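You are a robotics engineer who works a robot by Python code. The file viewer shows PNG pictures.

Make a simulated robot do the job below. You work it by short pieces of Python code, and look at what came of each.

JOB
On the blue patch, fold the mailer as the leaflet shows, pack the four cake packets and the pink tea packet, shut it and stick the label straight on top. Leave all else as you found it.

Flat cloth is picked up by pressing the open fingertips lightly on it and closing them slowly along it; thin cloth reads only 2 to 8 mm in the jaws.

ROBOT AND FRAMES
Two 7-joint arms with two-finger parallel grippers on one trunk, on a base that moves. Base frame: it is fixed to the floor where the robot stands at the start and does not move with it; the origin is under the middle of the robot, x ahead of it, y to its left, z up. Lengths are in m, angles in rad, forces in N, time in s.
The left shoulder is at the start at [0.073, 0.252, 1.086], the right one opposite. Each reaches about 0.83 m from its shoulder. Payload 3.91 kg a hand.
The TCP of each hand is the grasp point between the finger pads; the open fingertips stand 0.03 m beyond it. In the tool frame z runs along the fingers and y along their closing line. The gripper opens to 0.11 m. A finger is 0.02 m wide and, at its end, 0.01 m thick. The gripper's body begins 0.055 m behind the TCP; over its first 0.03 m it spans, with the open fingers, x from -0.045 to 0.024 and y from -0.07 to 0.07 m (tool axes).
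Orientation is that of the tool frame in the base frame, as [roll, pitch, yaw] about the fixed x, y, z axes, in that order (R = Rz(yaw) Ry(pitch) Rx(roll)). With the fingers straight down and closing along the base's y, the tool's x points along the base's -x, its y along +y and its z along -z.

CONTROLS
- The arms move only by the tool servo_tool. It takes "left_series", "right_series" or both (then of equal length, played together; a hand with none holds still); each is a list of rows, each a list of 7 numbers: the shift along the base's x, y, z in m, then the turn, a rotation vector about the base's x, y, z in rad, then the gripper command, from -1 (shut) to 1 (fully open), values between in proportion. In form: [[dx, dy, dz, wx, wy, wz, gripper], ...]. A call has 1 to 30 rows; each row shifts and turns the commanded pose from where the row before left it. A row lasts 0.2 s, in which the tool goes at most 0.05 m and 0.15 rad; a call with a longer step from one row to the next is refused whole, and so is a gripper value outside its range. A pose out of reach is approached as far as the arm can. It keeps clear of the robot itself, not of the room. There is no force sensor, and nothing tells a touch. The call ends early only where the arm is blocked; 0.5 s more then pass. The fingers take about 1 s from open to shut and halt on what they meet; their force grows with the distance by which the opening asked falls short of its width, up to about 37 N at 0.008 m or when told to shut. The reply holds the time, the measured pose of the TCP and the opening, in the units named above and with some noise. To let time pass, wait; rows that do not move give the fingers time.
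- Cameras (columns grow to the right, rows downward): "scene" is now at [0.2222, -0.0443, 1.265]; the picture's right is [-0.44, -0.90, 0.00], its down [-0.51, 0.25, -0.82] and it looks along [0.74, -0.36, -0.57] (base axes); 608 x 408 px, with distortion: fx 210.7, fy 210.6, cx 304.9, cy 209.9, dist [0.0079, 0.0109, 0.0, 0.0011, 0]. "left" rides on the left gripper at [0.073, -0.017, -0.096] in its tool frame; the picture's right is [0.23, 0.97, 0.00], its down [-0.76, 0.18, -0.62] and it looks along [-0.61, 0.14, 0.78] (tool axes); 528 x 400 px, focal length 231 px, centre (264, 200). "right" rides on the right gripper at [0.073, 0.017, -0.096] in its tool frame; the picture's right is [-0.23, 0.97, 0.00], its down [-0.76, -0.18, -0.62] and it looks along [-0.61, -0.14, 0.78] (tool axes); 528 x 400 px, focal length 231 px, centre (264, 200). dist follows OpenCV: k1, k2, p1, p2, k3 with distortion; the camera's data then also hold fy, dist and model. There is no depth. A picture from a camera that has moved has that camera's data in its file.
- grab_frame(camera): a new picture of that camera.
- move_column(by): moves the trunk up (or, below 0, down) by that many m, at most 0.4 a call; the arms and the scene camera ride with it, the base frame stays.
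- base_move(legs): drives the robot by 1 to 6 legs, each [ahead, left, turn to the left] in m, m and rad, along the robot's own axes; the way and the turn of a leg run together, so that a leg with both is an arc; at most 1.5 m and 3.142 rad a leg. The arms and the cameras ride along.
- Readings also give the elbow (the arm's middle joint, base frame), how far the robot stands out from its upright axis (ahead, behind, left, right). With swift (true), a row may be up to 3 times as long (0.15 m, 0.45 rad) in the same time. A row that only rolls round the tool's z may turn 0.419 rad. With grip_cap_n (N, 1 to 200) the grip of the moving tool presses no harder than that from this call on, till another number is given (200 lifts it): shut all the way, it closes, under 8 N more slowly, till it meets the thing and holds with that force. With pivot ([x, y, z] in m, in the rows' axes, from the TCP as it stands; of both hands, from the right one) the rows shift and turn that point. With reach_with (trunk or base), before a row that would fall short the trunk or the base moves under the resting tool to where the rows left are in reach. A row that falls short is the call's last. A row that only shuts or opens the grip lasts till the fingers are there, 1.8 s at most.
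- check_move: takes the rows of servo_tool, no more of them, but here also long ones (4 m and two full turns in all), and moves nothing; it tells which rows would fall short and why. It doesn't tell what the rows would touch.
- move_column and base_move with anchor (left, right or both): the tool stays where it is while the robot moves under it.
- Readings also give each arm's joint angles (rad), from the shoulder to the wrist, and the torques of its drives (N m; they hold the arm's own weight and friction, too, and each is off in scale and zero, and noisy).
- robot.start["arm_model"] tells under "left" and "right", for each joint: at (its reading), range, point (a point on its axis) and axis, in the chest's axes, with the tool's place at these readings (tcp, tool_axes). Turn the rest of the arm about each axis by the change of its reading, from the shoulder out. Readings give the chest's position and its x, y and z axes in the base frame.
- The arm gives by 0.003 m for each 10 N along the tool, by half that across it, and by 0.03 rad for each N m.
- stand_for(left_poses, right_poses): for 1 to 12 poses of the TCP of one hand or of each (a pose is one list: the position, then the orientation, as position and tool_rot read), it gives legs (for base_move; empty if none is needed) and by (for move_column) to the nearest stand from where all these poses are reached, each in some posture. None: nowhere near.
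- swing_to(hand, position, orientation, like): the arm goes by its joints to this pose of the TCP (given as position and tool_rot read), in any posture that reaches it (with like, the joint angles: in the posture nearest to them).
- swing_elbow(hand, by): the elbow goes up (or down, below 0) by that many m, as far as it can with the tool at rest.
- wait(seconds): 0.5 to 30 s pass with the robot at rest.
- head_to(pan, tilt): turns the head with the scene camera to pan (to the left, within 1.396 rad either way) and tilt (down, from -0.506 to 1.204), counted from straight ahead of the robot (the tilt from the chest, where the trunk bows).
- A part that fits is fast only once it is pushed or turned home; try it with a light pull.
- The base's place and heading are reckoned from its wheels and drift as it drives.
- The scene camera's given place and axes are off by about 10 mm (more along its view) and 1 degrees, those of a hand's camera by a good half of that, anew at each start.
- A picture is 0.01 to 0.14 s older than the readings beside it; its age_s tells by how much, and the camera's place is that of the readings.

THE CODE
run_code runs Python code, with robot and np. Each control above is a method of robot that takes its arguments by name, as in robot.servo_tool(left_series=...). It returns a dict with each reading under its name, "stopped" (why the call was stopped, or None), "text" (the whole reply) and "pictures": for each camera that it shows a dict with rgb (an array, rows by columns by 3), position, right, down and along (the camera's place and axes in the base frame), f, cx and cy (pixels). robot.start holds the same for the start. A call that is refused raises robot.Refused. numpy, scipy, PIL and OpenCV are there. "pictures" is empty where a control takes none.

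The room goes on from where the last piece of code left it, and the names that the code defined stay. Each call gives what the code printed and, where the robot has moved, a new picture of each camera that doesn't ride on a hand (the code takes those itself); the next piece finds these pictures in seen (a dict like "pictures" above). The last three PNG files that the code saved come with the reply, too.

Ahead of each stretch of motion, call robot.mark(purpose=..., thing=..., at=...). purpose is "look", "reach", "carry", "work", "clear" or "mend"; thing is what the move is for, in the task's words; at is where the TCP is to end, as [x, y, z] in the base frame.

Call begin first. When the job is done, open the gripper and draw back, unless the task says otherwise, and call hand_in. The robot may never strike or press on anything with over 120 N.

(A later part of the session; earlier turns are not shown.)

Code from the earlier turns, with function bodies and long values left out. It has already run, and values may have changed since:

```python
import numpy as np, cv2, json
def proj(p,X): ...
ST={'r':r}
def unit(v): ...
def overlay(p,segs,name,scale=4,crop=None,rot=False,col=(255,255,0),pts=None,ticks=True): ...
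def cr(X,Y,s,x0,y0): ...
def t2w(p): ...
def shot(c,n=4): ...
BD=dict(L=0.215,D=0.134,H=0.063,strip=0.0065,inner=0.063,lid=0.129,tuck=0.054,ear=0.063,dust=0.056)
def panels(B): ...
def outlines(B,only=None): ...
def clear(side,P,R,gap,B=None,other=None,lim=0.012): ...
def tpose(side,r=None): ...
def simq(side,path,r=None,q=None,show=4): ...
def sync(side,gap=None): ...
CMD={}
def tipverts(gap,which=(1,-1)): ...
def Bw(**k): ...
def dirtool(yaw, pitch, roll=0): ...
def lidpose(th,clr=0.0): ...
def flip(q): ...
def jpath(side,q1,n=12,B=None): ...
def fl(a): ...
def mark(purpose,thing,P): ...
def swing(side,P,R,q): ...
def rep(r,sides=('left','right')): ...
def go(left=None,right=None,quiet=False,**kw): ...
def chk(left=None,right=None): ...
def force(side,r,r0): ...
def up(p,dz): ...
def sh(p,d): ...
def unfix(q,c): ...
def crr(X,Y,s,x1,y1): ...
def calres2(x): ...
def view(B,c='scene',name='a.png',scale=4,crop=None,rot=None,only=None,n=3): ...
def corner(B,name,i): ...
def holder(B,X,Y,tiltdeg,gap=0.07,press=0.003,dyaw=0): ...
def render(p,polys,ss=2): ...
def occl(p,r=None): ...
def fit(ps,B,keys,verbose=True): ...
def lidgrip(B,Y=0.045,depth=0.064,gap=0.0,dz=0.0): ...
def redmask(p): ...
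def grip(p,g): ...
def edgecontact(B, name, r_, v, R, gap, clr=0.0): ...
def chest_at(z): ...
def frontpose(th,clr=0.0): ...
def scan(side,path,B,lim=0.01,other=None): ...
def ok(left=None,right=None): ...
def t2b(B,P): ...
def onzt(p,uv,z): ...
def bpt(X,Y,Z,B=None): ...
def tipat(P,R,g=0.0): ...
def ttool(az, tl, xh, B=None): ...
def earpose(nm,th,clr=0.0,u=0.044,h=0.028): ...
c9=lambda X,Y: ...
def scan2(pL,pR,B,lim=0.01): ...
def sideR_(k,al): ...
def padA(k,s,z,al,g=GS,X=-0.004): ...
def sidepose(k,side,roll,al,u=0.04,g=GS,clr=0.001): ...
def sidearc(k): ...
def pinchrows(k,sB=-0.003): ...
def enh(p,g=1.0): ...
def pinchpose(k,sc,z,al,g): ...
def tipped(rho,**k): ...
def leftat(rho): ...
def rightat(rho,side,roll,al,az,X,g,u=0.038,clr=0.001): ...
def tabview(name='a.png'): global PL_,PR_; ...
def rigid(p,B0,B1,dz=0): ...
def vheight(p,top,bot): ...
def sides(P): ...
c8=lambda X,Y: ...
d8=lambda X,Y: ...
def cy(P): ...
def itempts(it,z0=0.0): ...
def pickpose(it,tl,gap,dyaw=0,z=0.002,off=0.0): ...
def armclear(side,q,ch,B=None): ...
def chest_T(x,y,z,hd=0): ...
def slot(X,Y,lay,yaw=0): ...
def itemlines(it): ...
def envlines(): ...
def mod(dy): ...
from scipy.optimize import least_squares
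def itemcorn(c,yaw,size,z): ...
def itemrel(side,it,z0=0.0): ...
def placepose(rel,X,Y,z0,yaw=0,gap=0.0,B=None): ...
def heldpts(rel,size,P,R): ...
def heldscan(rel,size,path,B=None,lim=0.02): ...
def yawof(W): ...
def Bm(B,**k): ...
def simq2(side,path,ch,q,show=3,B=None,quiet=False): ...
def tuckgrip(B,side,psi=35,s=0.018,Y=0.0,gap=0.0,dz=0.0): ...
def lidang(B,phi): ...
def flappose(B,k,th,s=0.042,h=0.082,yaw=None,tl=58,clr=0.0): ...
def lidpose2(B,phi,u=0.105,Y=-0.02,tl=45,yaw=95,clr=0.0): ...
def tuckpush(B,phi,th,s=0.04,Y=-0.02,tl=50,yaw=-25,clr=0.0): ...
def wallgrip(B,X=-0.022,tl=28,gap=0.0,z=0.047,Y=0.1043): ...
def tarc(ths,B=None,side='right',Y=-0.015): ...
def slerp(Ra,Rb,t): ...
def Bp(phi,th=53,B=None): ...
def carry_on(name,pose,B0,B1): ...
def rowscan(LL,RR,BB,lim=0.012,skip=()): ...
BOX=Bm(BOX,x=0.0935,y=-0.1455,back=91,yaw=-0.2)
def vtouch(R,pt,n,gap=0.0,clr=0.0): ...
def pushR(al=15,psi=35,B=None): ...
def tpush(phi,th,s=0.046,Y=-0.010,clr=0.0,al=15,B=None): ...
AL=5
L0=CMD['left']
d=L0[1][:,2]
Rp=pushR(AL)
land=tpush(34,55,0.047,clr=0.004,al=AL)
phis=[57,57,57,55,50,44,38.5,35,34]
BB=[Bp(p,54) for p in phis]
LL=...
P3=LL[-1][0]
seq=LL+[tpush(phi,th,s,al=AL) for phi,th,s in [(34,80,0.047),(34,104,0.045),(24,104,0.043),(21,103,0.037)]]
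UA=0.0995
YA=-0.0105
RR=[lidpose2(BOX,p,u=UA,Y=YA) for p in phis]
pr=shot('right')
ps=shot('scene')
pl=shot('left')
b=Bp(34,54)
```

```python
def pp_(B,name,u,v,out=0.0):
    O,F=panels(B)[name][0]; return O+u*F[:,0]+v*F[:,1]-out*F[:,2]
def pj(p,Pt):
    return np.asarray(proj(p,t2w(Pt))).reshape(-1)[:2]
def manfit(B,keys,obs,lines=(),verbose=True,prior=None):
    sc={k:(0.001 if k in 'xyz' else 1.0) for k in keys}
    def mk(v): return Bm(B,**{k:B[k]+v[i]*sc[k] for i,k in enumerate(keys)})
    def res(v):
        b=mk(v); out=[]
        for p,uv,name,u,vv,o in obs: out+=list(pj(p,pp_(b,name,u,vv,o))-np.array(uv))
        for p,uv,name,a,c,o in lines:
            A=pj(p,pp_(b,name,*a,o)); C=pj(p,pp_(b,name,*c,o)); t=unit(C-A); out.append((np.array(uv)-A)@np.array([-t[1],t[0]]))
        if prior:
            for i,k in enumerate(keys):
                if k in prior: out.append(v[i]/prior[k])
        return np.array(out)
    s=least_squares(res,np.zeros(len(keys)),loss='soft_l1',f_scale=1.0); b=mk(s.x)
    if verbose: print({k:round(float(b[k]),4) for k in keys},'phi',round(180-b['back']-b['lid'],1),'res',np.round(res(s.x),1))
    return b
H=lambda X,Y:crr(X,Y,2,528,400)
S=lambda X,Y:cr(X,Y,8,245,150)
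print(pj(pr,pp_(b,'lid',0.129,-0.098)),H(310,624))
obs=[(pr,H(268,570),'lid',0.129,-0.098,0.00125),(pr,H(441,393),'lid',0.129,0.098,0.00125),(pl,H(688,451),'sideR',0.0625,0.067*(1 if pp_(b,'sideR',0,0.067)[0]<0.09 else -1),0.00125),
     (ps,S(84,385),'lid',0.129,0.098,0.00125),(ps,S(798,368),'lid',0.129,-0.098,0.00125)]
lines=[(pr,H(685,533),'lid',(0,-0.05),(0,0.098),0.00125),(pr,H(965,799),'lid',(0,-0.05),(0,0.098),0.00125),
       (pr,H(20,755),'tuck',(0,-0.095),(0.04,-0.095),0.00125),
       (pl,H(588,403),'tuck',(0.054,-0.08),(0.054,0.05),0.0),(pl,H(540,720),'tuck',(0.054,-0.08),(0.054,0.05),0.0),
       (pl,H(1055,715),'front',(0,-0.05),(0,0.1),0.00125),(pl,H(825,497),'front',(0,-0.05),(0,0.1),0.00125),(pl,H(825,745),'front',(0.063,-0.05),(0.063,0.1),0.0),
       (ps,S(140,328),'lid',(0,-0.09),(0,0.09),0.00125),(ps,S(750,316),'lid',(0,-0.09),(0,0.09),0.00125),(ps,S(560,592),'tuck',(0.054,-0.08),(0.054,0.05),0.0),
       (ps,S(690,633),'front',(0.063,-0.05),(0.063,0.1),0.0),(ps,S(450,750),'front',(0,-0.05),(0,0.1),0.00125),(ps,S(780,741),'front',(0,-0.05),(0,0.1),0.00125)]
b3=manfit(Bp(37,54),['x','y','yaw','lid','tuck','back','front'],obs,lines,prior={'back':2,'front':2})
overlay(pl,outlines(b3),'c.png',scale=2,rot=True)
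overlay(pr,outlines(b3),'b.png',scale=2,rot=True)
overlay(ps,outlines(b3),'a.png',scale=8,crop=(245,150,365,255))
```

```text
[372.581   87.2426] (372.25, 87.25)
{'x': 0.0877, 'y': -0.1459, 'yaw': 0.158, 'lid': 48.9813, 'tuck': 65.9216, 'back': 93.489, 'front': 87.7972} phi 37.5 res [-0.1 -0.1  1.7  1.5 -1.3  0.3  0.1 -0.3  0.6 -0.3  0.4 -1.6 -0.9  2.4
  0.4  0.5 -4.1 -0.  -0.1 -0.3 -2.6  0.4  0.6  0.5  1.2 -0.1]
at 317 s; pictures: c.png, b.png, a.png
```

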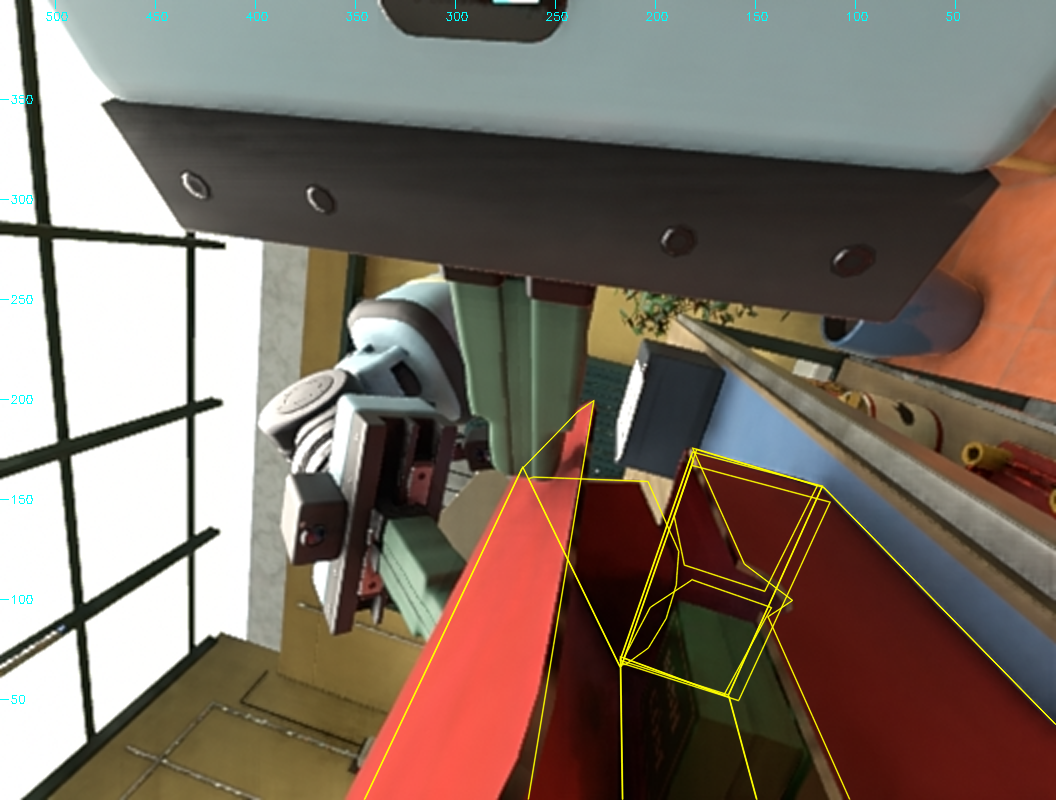

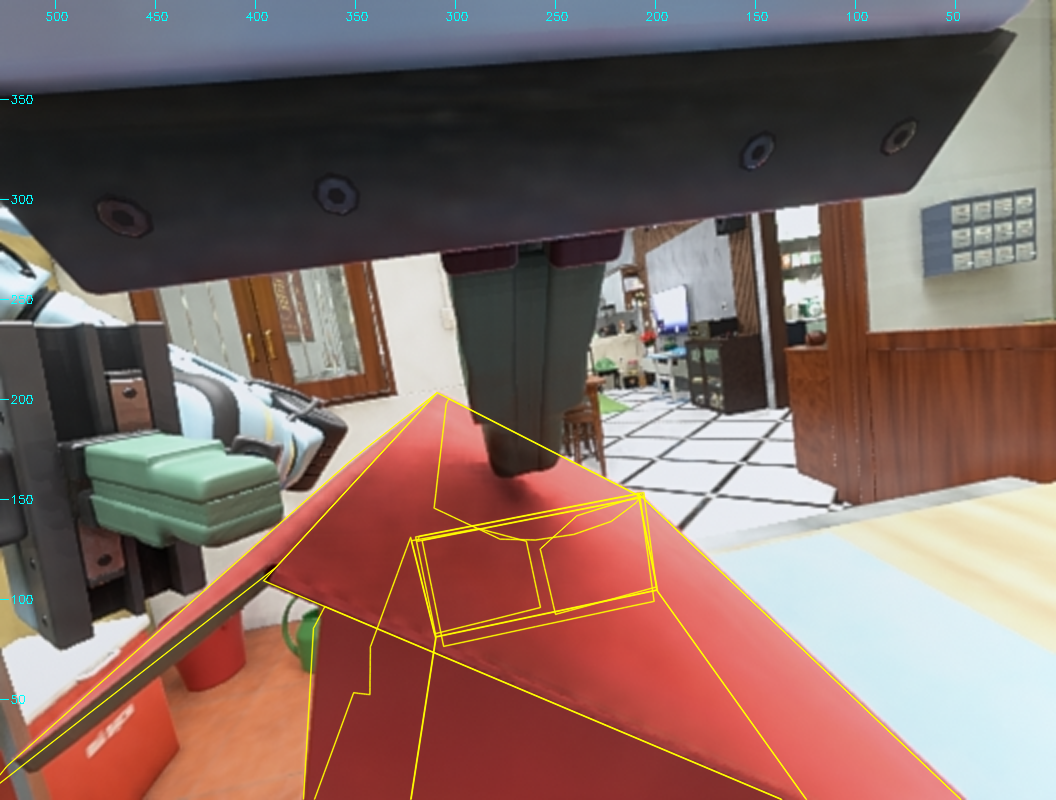

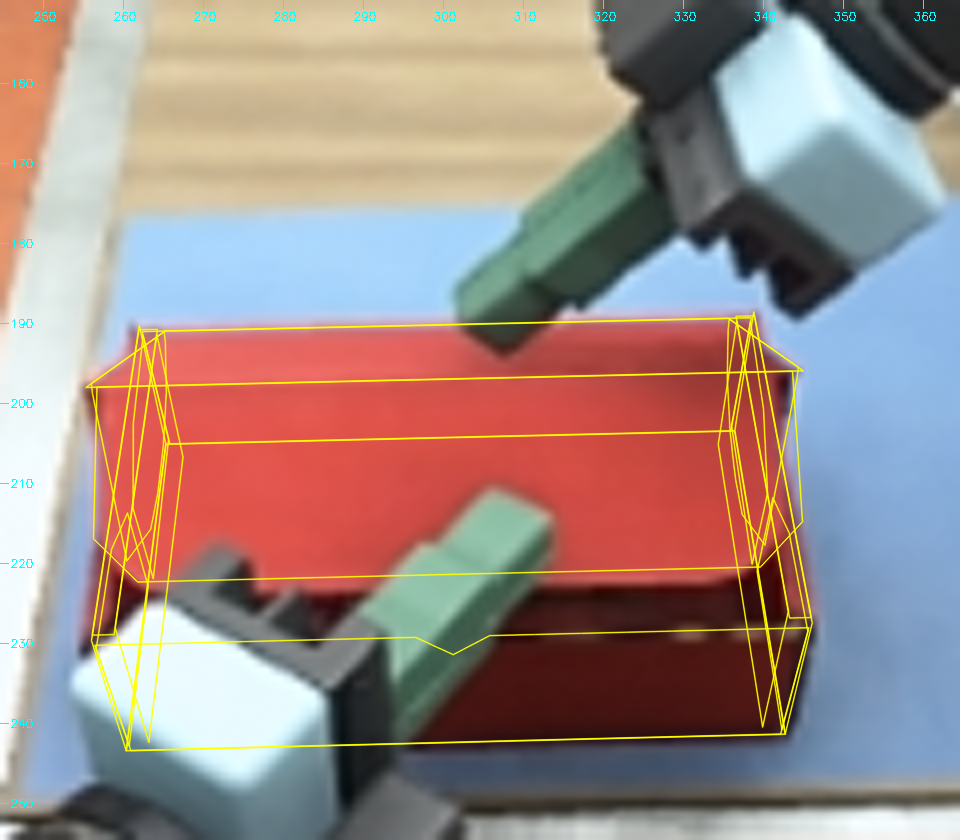

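```python
def manfit2(B,keys,mkobs,prior=None):
    BD0=dict(BD); sc={k:(0.001 if k in ('x','y','z') or k.startswith('BD') else 1.0) for k in keys}
    def mk(v):
        b=dict(B)
        for i,k in enumerate(keys):
            if k.startswith('BD'): BD[k[2:]]=BD0[k[2:]]+v[i]*sc[k]
            else: b[k]=B[k]+v[i]*sc[k]
        return b
    def res(v):
        b=mk(v); out=[]; obs,lines=mkobs()
        for p,uv,name,u,vv,o in obs: out+=list(pj(p,pp_(b,name,u,vv,o))-np.array(uv))
        for p,uv,name,a,c,o in lines:
            A=pj(p,pp_(b,name,*a,o)); C=pj(p,pp_(b,name,*c,o)); t=unit(C-A); out.append((np.array(uv)-A)@np.array([-t[1],t[0]]))
        for i,k in enumerate(keys):
            if prior and k in prior: out.append(v[i]/prior[k])
        return np.array(out)
    s=least_squares(res,np.zeros(len(keys)),loss='soft_l1',f_scale=1.0); rr=res(s.x); b=mk(s.x); D=dict(BD); BD.update(BD0)
    print({k:round(float(D[k[2:]] if k.startswith('BD') else b[k]),4) for k in keys},'phi',round(180-b['back']-b['lid'],1),'res',np.round(rr,1))
    return b,D
sgR=(1 if pp_(b,'sideR',0,0.067)[0]<0.09 else -1)
def mkobs():
    Ll,Lt=BD['lid'],BD['tuck']
    obs=[(pr,H(268,570),'lid',Ll,-0.098,0.00125),(pr,H(441,393),'lid',Ll,0.098,0.00125),(pl,H(688,451),'sideR',0.0635,0.067*sgR,0.00125),
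     (ps,S(84,385),'lid',Ll,0.098,0.00125),(ps,S(798,368),'lid',Ll,-0.098,0.00125)]
    lines=[(pr,H(685,533),'lid',(0,-0.05),(0,0.098),0.00125),(pr,H(965,799),'lid',(0,-0.05),(0,0.098),0.00125),
       (pr,H(20,755),'tuck',(0,-0.093),(0.04,-0.093),0.00125),(pr,H(150,648),'tuck',(0,-0.093),(0.04,-0.093),0.00125),
       (pl,H(585,403),'tuck',(Lt,-0.08),(Lt,0.05),0.00125),(pl,H(533,720),'tuck',(Lt,-0.08),(Lt,0.05),0.00125),
       (pl,H(512,478),'lid',(Ll,-0.08),(Ll,0.05),0.00125),(pl,H(347,799),'lid',(Ll,-0.08),(Ll,0.05),0.00125),
       (pl,H(1055,715),'front',(0,-0.05),(0,0.1),0.00125),(pl,H(825,497),'front',(0,-0.05),(0,0.1),0.00125),(pl,H(822,745),'front',(BD['H'],-0.05),(BD['H'],0.1),0.0),
       (ps,S(140,328),'lid',(0,-0.09),(0,0.09),0.00125),(ps,S(750,316),'lid',(0,-0.09),(0,0.09),0.00125),(ps,S(560,592),'tuck',(Lt,-0.08),(Lt,0.05),0.00125),
       (ps,S(690,633),'front',(BD['H'],-0.05),(BD['H'],0.1),0.0),(ps,S(450,750),'front',(0,-0.05),(0,0.1),0.00125),(ps,S(780,741),'front',(0,-0.05),(0,0.1),0.00125)]
    return obs,lines
b4,D4=manfit2(Bm(b3,back=90.5,lid=52,front=88),['x','y','yaw','lid','tuck','back','front','BDlid','BDtuck','BDH'],mkobs,prior={'back':1.5,'front':2,'BDH':1.0})
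for nm,u in (('lid',0),('tuck',0),('tuck',D4['tuck']),('front',D4['H'])):
    BD0=dict(BD); BD.update(D4); print(nm,u,np.round(pp_(b4,nm,u,0),4)); BD.update(BD0)
PL_,RL_=tpose('left'); V=PL_+np.asarray(tipverts(0.0,(1,-1)))@RL_.T
BD0=dict(BD); BD.update(D4); O,F=panels(b4)['tuck'][0]; print(np.round(((V-O)@F)[np.argsort(-(V-O)@F[:,2])][:2],4))
PR_,RR_=tpose('right'); V=PR_+np.asarray(tipverts(0.0,(1,-1)))@RR_.T; O,F=panels(b4)['lid'][0]; print(np.round(((V-O)@F)[np.argsort(-(V-O)@F[:,2])][:2],4)); BD.update(BD0)
```

```text
{'x': 0.0877, 'y': -0.1466, 'yaw': 0.2843, 'lid': 48.1379, 'tuck': 67.0239, 'back': 93.9353, 'front': 88.6181, 'BDlid': 0.1289, 'BDtuck': 0.054, 'BDH': 0.0629} phi 37.9 res [ 0.3  0.7  1.9  1.8 -0.1  0.7  0.4 -0.5  1.  -0.6  1.  -0.7 -0.5  0.6
  2.7 -0.1  0.9  4.2  0.4 -3.9 -0.2  0.2 -0.2 -2.8  0.7  0.6  0.6  2.3
  0.3 -0.1]
lid 0 [ 0.1504 -0.1463  0.0639]
tuck 0 [ 0.0487 -0.1468  0.1432]
tuck 0.05399990772725204 [ 0.0016 -0.147   0.1169]
front 0.06289104264876424 [ 0.0192 -0.1469  0.0641]
[[ 0.0463 -0.0098 -0.0033]
 [ 0.042  -0.0123 -0.0034]]
[[ 0.0971 -0.0161 -0.0016]
 [ 0.1008 -0.0193 -0.0027]]
at 317 s; pictures: none, as the robot has not moved
```

```python
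BOX=Bm(b4,y=-0.1462,yaw=0.2)
def apath(phi0,phis,u=0.097,Y=-0.014):
    p0=lidpose2(BOX,phi0,u=u,Y=Y)[0]; c=CMD['right']
    return [(c[0]+lidpose2(BOX,p,u=u,Y=Y)[0]-p0,c[1],0.0) for p in phis]
sync('left',0.0)
st=[(37.3,72,0.046),(36.3,79,0.046),(35,86,0.0455),(33.8,93,0.045),(32.6,99,0.045),(31.6,104,0.0445),(31.2,107,0.0445)]
LL=[(tpush(p,th,s,clr=0.001,al=AL)[0],CMD['left'][1],0.0) for p,th,s in st]
RR=apath(37.9,[p-0.15*(i+1) for i,(p,_,_) in enumerate(st)])
print(np.round(CMD['left'][0],4)); print(np.round([l[0] for l in LL],4)); print(np.round([l[0] for l in RR],4))
rowscan(LL,RR,[Bp(p,th) for p,th,_ in st],0.015,skip=('finger/lid','tip/tuck','tip/lid'))
assert ok(left=LL,right=RR)
r0=ST['r']
r=go(left=LL,right=RR)
pr=shot('right'); ps=shot('scene'); pl=shot('left')
b=Bp(31.5,106)
overlay(pl,outlines(b),'c.png',scale=2,rot=True)
overlay(pr,outlines(b),'b.png',scale=2,rot=True)
overlay(ps,outlines(b),'a.png',scale=8,crop=(245,150,365,255))
```

```text
[-0.0186 -0.1487  0.1359]
[[-0.0207 -0.1468  0.1275]
 [-0.0183 -0.1468  0.1205]
 [-0.0151 -0.1468  0.1137]
 [-0.0112 -0.1468  0.1079]
 [-0.0078 -0.1468  0.1028]
 [-0.0045 -0.1468  0.0995]
 [-0.0025 -0.1468  0.0979]]
[[ 0.0837 -0.1763  0.1482]
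 [ 0.0823 -0.1763  0.1468]
 [ 0.0807 -0.1763  0.1449]
 [ 0.0792 -0.1763  0.1431]
 [ 0.0777 -0.1763  0.1413]
 [ 0.0765 -0.1763  0.1397]
 [ 0.076  -0.1763  0.1389]]
(np.float64(0.009), np.float64(0.0), 7) (np.float64(0.002), np.float64(0.0), 7)
t 318.5 stopped: None chest z 1.2447
  left [-0.0053 -0.1471  0.097 ] d [-2.8 -0.3 -0.9] dR [ 0.001  0.002 -0.003] gap 0.0 q [ 0.93  0.63 -1.42  2.31 -0.55 -0.98 -0.2 ]
  right [ 0.0758 -0.1768  0.1431] d [-0.1 -0.4  4.2] dR [-0.001 -0.002 -0.003] gap 0.0 q [ 1.42  0.52 -1.12  1.67  1.74 -1.21 -0.65]
at 319 s; pictures: scene, c.png, b.png, a.png
```

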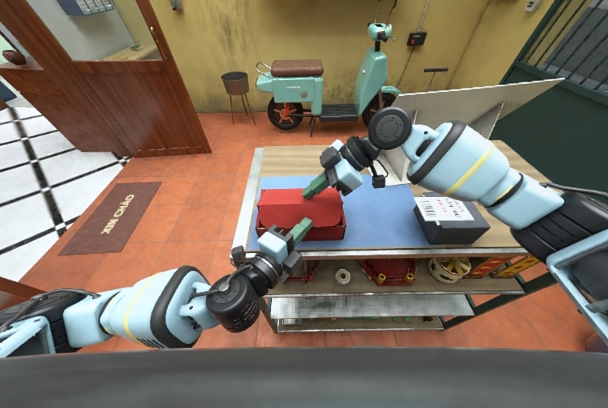

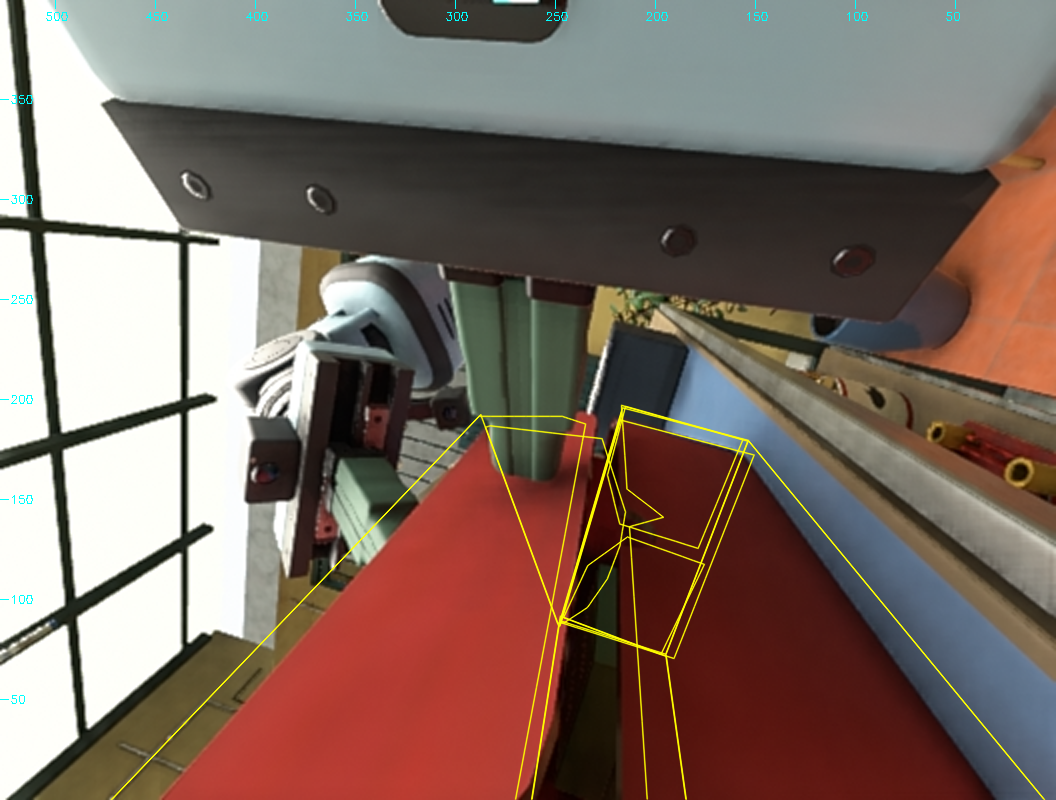

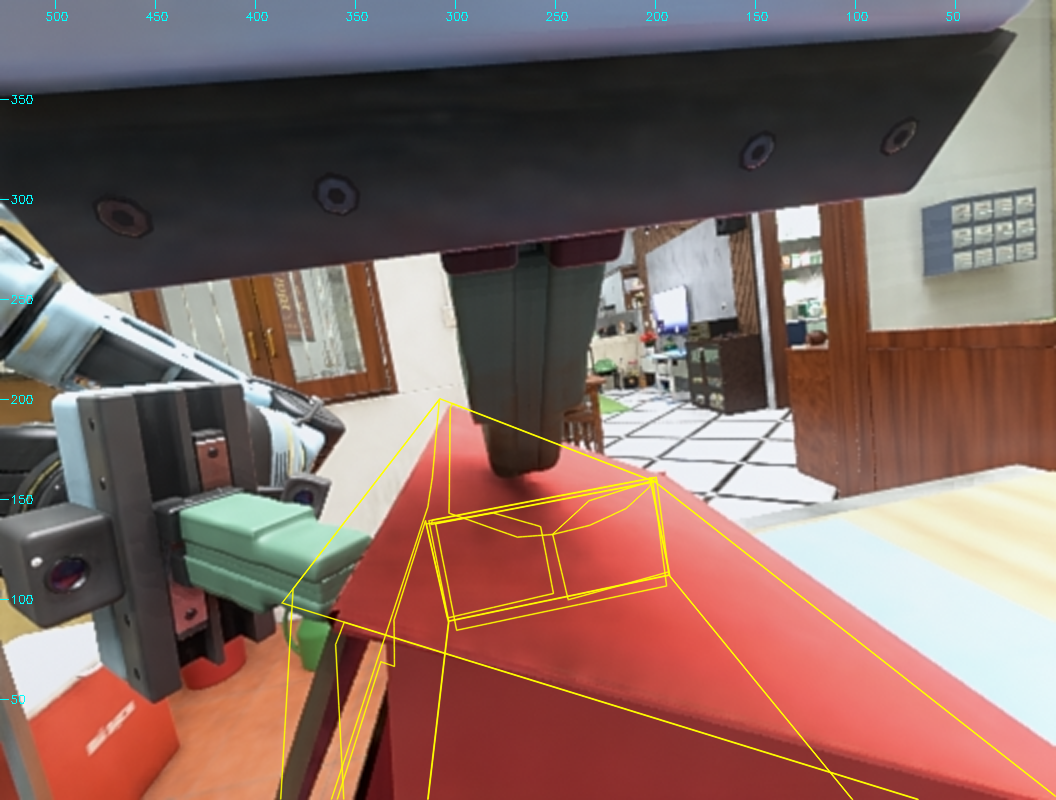

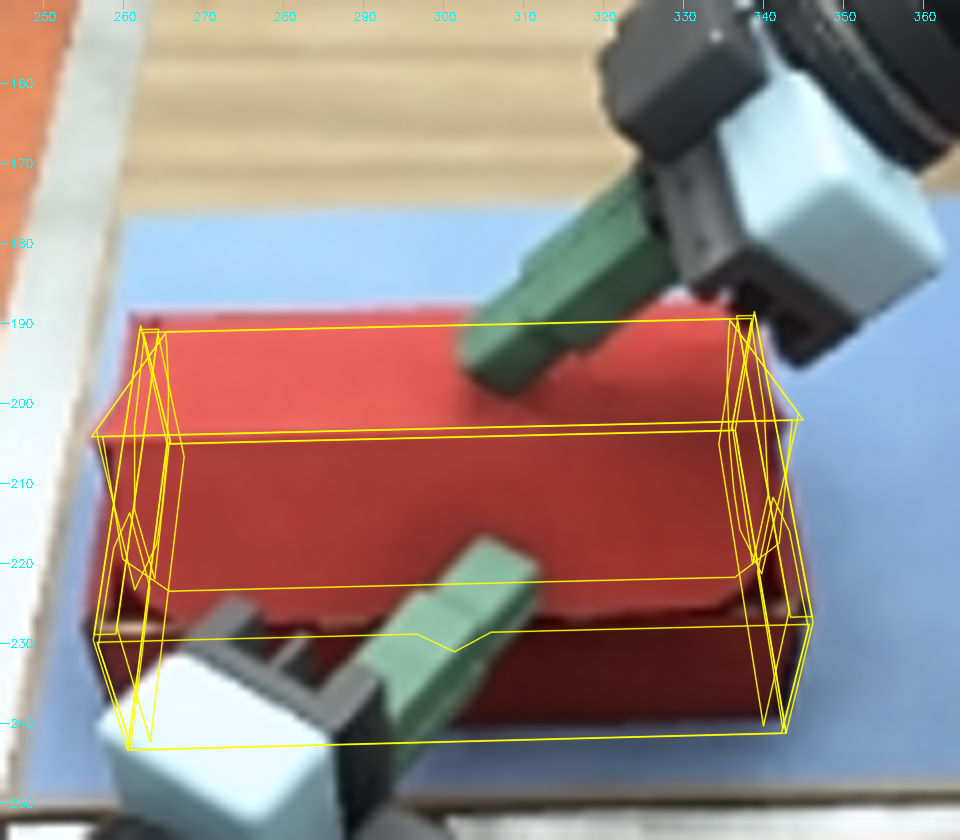

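```python
def mkobs():
    Ll,Lt=BD['lid'],BD['tuck']
    obs=[(pr,H(338,611),'lid',Ll,-0.098,0.00125),(pr,H(448,402),'lid',Ll,0.098,0.00125),
     (ps,S(95,440),'lid',Ll,0.098,0.00125),(ps,S(786,420),'lid',Ll,-0.098,0.00125)]
    lines=[(pr,H(700,500),'lid',(0,-0.05),(0,0.098),0.00125),(pr,H(1055,748),'lid',(0,-0.05),(0,0.098),0.00125),
       (pr,H(283,799),'tuck',(0,-0.093),(0.04,-0.093),0.00125),
       (pl,H(596,432),'tuck',(Lt,-0.08),(Lt,0.05),0.00125),(pl,H(562,660),'tuck',(Lt,-0.08),(Lt,0.05),0.00125),
       (pl,H(484,437),'lid',(Ll,-0.08),(Ll,0.05),0.00125),(pl,H(162,799),'lid',(Ll,-0.08),(Ll,0.05),0.00125),
       (pl,H(995,799),'front',(0,-0.05),(0,0.1),0.00125),(pl,H(745,455),'front',(0,-0.05),(0,0.1),0.00125),(pl,H(622,790),'front',(BD['H'],-0.05),(BD['H'],0.1),0.001),(pl,H(617,440),'front',(BD['H'],-0.05),(BD['H'],0.1),0.001),
       (ps,S(140,315),'lid',(0,-0.09),(0,0.09),0.00125),(ps,S(700,301),'lid',(0,-0.09),(0,0.09),0.00125),(ps,S(560,618),'tuck',(Lt,-0.08),(Lt,0.05),0.00125),(ps,S(300,623),'tuck',(Lt,-0.08),(Lt,0.05),0.00125),
       (ps,S(140,630),'front',(BD['H'],-0.05),(BD['H'],0.1),0.0),(ps,S(500,724),'front',(0,-0.05),(0,0.1),0.00125),(ps,S(770,718),'front',(0,-0.05),(0,0.1),0.00125)]
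    return obs,lines
b5,D5=manfit2(Bm(Bp(29,95),x=0.093),['x','y','yaw','lid','tuck','back','front'],mkobs,prior={'back':3,'front':1.5})
def report(b):
    for nm,u,o in (('lid',0,0),('tuck',0,0),('tuck',BD['tuck'],0.00125),('front',BD['H'],-0.00125)): print(nm,u,np.round(pp_(b,nm,u,0,o),4))
    hx=pp_(b,'lid',0,0); print('tip radius',np.linalg.norm(pp_(b,'tuck',BD['tuck'],0,0.00125)-hx),'room',np.linalg.norm(pp_(b,'front',BD['H'],0,-0.00125)-hx))
    for sd,nm in (('left','tuck'),('right','lid')):
        P_,R_=tpose(sd); V=P_+np.asarray(tipverts(0.0,(1,-1)))@R_.T; O,F=panels(b)[nm][0]; print(sd,np.round(((V-O)@F)[np.argsort(-(V-O)@F[:,2])][:2],4).tolist())
report(b5)
print(force('left',ST['r'],r0),force('right',ST['r'],r0))
overlay(pl,outlines(b5),'c.png',scale=2,rot=True)
overlay(pr,outlines(b5),'b.png',scale=2,rot=True)
overlay(ps,outlines(b5),'a.png',scale=8,crop=(245,150,365,255))
```

```text
{'x': 0.0962, 'y': -0.1408, 'yaw': 0.2756, 'lid': 55.6028, 'tuck': 92.8737, 'back': 96.0184, 'front': 90.2005} phi 28.4 res [-0.1 -0.5  0.1 -1.7 -2.3  0.1 -0.8  0.4  0.9  3.2  0.4 -2.3 -0.8 -2.7
  3.2 -0.4  0.6 -1.3  0.3  0.2  0.3 -1.5 -1.3  2.1  0.4  0.5  0.7  1.1]
lid 0 [ 0.1566 -0.1405  0.0639]
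tuck 0 [ 0.0431 -0.1411  0.1252]
tuck 0.054 [ 0.0187 -0.1412  0.077 ]
front 0.063 [ 0.0307 -0.1411  0.0642]
tip radius 0.13849973586818623 room 0.12592459474789747
left [[0.0426, -0.0158, -0.0009], [0.036, -0.0158, -0.0034]]
right [[0.1026, -0.0216, -0.0028], [0.1061, -0.0248, -0.0044]]
(array([-3.6, -0.4, -0.5]), array([ 1.04,  1.11,  1.09, -1.05, -0.28, -0.46, -0.08])) (array([1.9, 1.2, 0.5]), array([-1.26,  0.51, -0.29,  0.5 ,  0.14, -0.44,  0.04]))
at 319 s; pictures: c.png, b.png, a.png
```

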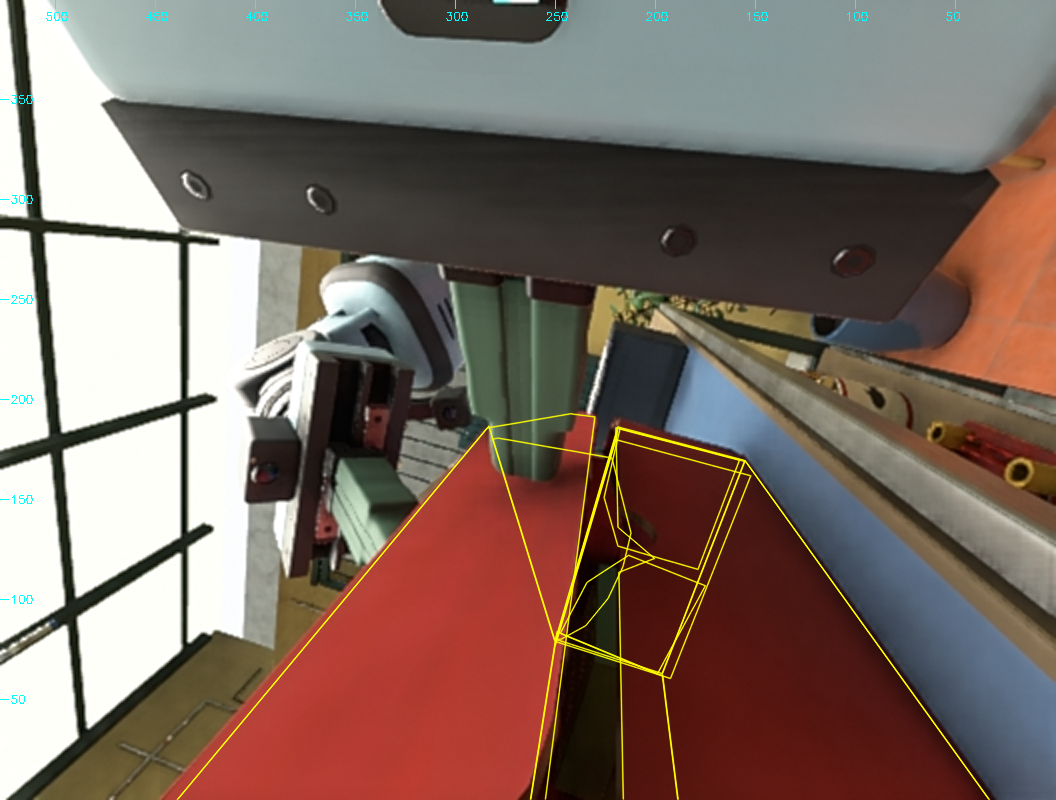

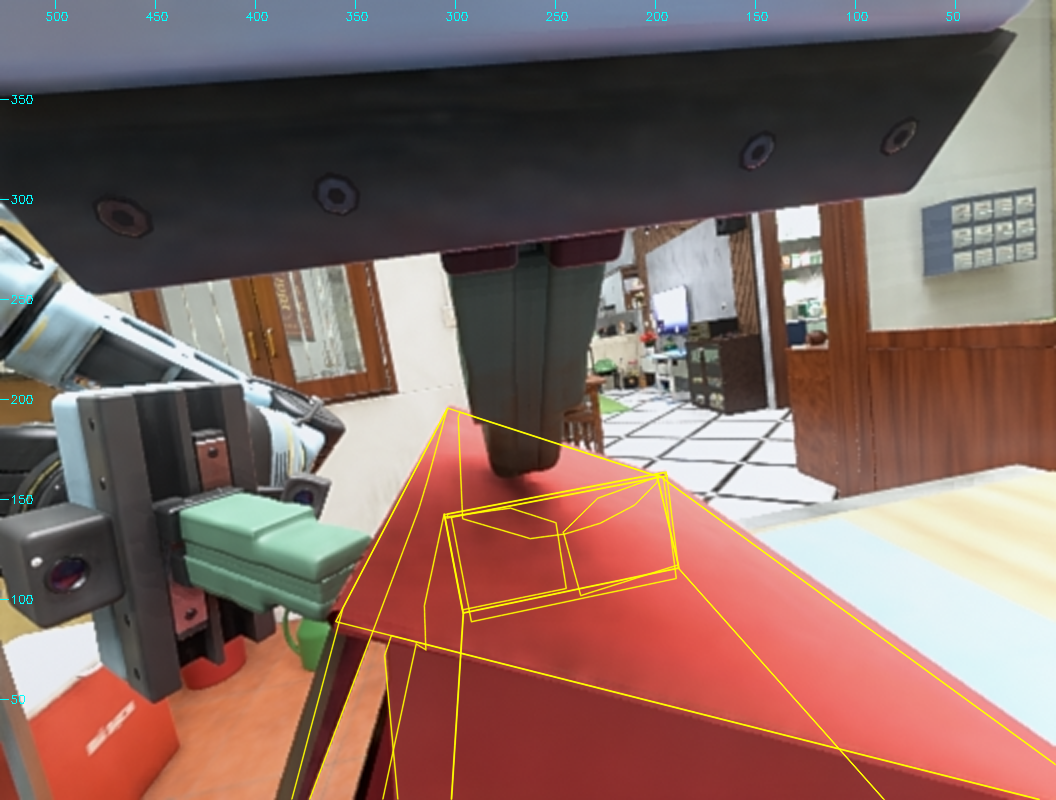

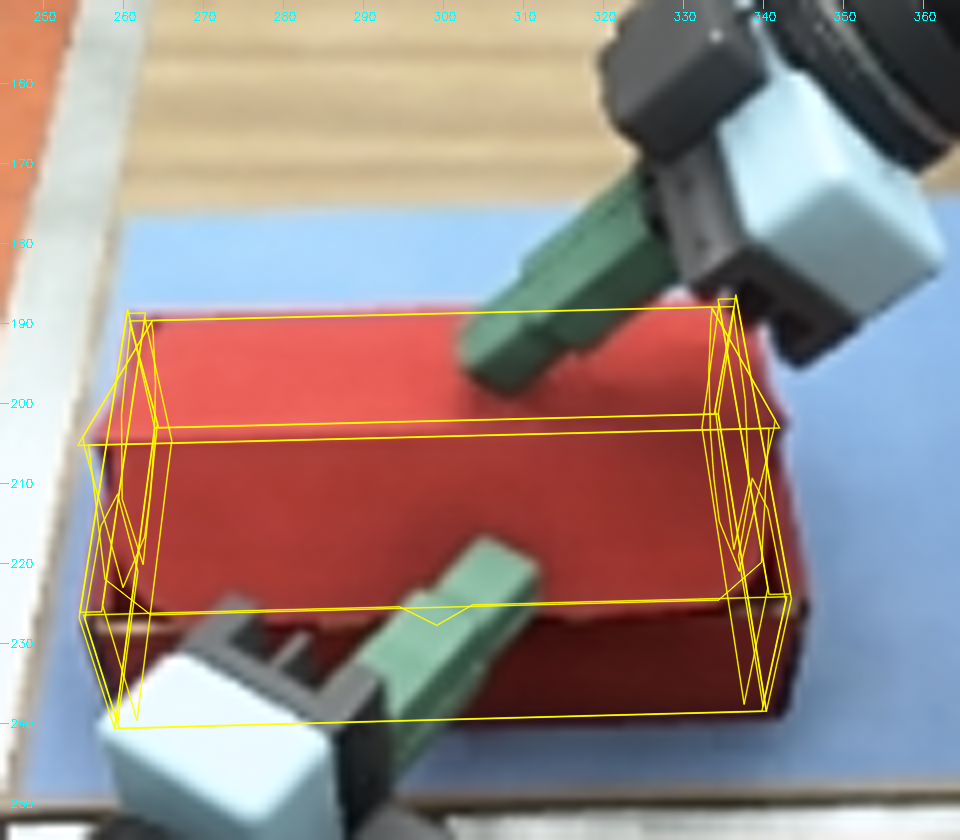

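```python
b5=Bm(b5,y=-0.1455)
def tvertex(b,phi,th,s):
    bb=Bp(phi,th,b); return pp_(bb,'tuck',s,-0.012,0.00125)
phi0=180-b5['back']-b5['lid']; th0=b5['tuck']
p0=tvertex(b5,phi0,th0,0.0426); cL=CMD['left']; cR=CMD['right']
st=[(4,0.0012,0.0),(8,0.0018,0.0003),(12,0.002,0.0006),(15,0.002,0.0008),(16,0.002,0.0008)]
LL=[(cL[0]+tvertex(b5,phi0,th0+d,0.0426-ds)-p0+[ex,0,0],cL[1],0.0) for d,ds,ex in st]
RR=[sh(cR,[-0.0015,0,-0.001])]*len(LL)
print(np.round([l[0]-cL[0] for l in LL],4))
assert ok(left=LL,right=RR)
r1=ST['r']
r=go(left=LL,right=RR)
print(force('left',r,r1)[0],force('right',r,r1)[0])
pr=shot('right'); ps=shot('scene'); pl=shot('left')
b=Bm(b5,tuck=th0+16)
overlay(pl,outlines(b),'c.png',scale=2,rot=True)
overlay(pr,outlines(b),'b.png',scale=2,rot=True)
overlay(ps,[],'a.png',scale=8,crop=(245,150,365,255))
```

```text
[[ 0.0031  0.     -0.0001]
 [ 0.0063  0.     -0.0006]
 [ 0.0094  0.     -0.0013]
 [ 0.0116  0.0001 -0.0018]
 [ 0.0123  0.0001 -0.0019]]
t 319.9 stopped: None chest z 1.2447
  left [ 0.0072 -0.1467  0.0932] d [-2.6  0.  -2.8] dR [ 0.002  0.006 -0.007] gap 0.0 q [ 0.94  0.63 -1.41  2.28 -0.54 -0.95 -0.18]
  right [ 0.0754 -0.1768  0.1427] d [ 1.  -0.5  4.8] dR [ 0.    -0.005 -0.004] gap 0.0 q [ 1.42  0.53 -1.12  1.68  1.73 -1.21 -0.65]
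[-0.7 -0.7 -2.5] [2.9 0.6 1.6]
at 320 s; pictures: scene, c.png, b.png, a.png
```

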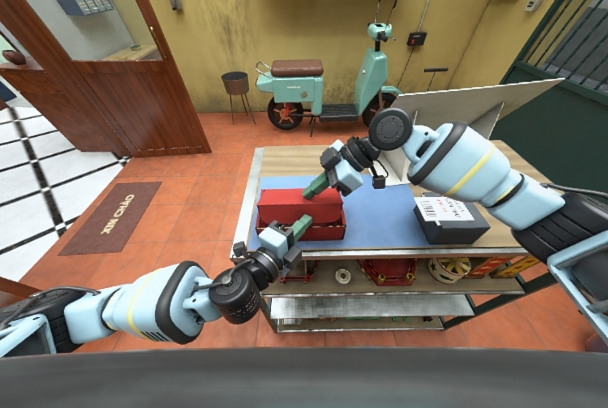

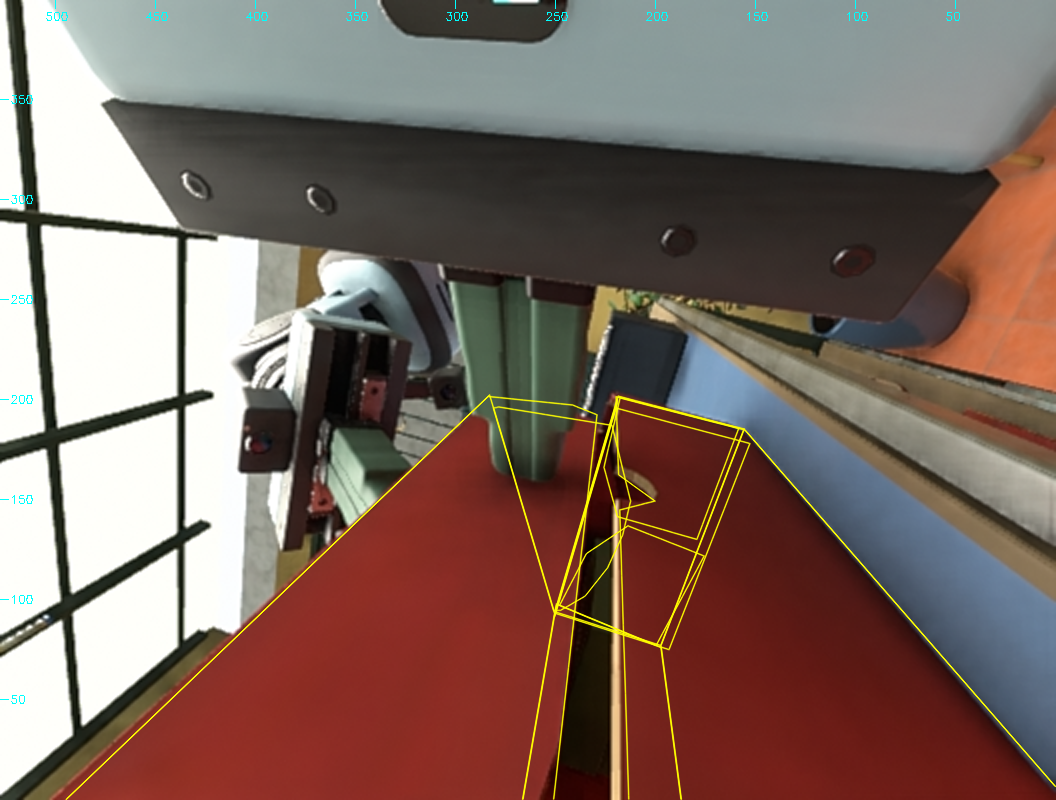

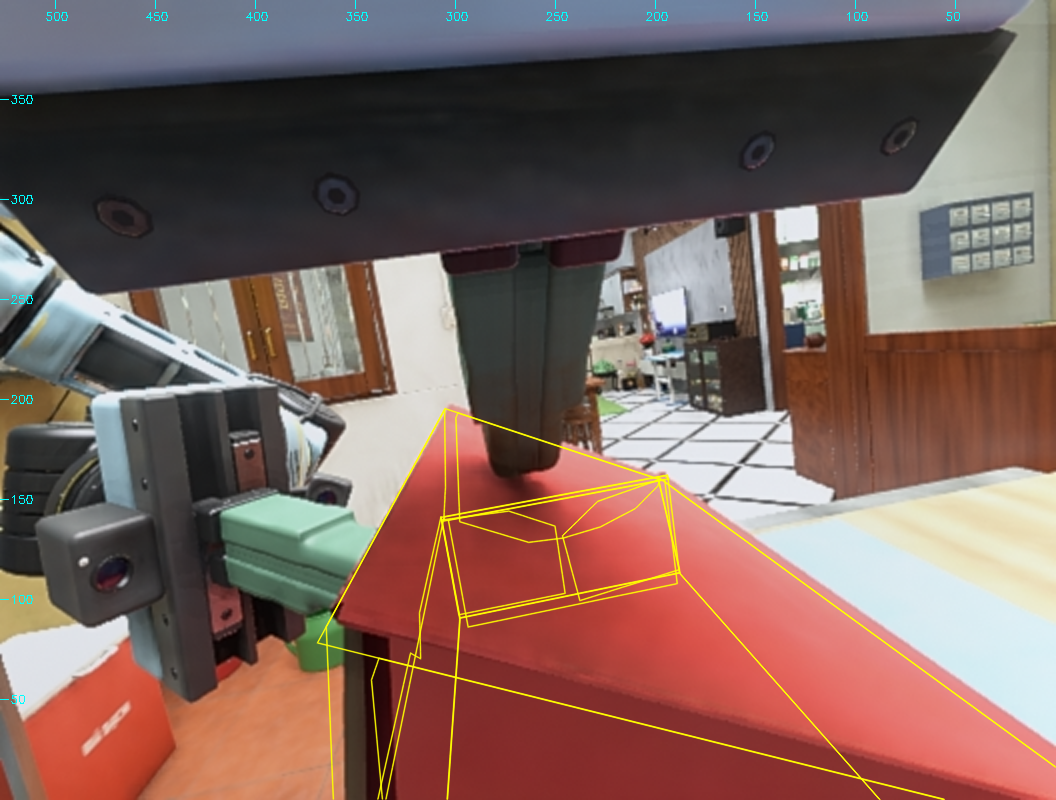

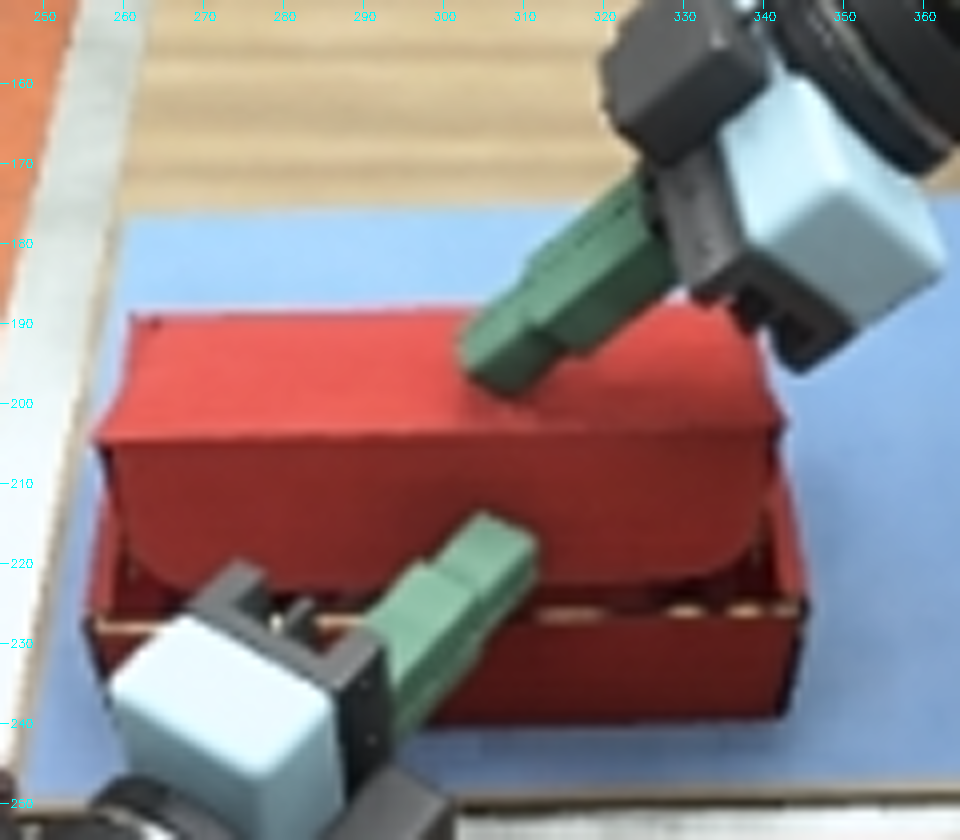

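```python
b6=Bm(b5,tuck=th0+16); th1=b6['tuck']
cL=CMD['left']; cR=CMD['right']
pL0=tvertex(b6,phi0,th1,0.042); pR0=pp_(Bp(phi0,th1,b6),'lid',0.103,-0.02,0.00125)
dph=[1.5,3.2,4.8,5.8]
LL=[(cL[0]+tvertex(b6,phi0-d,th1,0.042)-pL0,cL[1],0.0) for d in dph]
RR=[(cR[0]+pp_(Bp(phi0-d*1.05,th1,b6),'lid',0.103,-0.02,0.00125)-pR0,cR[1],0.0) for d in dph]
print(np.round(LL[-1][0]-cL[0],4),np.round(RR[-1][0]-cR[0],4))
PLm=tpose('left'); print(clear('left',PLm[0]+LL[-1][0]-cL[0],PLm[1],0.0,Bp(phi0-5.8,th1,b6),None,0.03))
assert ok(left=LL,right=RR)
r1=ST['r']
r=go(left=LL,right=RR)
print(force('left',r,r1)[0],force('right',r,r1)[0])
pr=shot('right'); ps=shot('scene'); pl=shot('left')
b=Bp(phi0-5.9,th1,b6); report(b)
overlay(pl,[],'c.png',scale=2,rot=True)
overlay(pr,outlines(b),'b.png',scale=2,rot=True)
overlay(ps,[],'a.png',scale=8,crop=(245,150,365,255))
```

```text
[-0.0014 -0.     -0.0124] [-0.0048 -0.     -0.0098]
body/table:20.0 tip/front:4.3 finger/front:18.8 tip/lid:24.2 finger/lid:30.0 tip/tuck:-0.6 finger/tuck:22.4
t 321.2 stopped: None chest z 1.2448
  left [ 0.006  -0.1459  0.0809] d [-2.4  0.8 -2.7] dR [ 0.003  0.006 -0.006] gap 0.0 q [ 0.91  0.63 -1.41  2.25 -0.58 -0.93 -0.17]
  right [ 0.07   -0.1776  0.1331] d [ 0.4 -1.2  5. ] dR [ 0.001 -0.003 -0.005] gap 0.0 q [ 1.4   0.53 -1.12  1.69  1.72 -1.19 -0.65]
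[ 3.8 -2.4 -0.8] [-2.3 -1.2  1.8]
lid 0 [ 0.1566 -0.1452  0.0639]
tuck 0 [ 0.0374 -0.1458  0.1132]
tuck 0.054 [ 0.0328 -0.1458  0.0594]
front 0.063 [ 0.0307 -0.1458  0.0642]
tip radius 0.12392316286968069 room 0.12592459474789747
left [[0.0283, -0.0101, 0.001], [0.0353, -0.0101, 0.0007]]
right [[0.1033, -0.0176, -0.0019], [0.1066, -0.0209, -0.0038]]
at 321 s; pictures: scene, c.png, b.png, a.png
```

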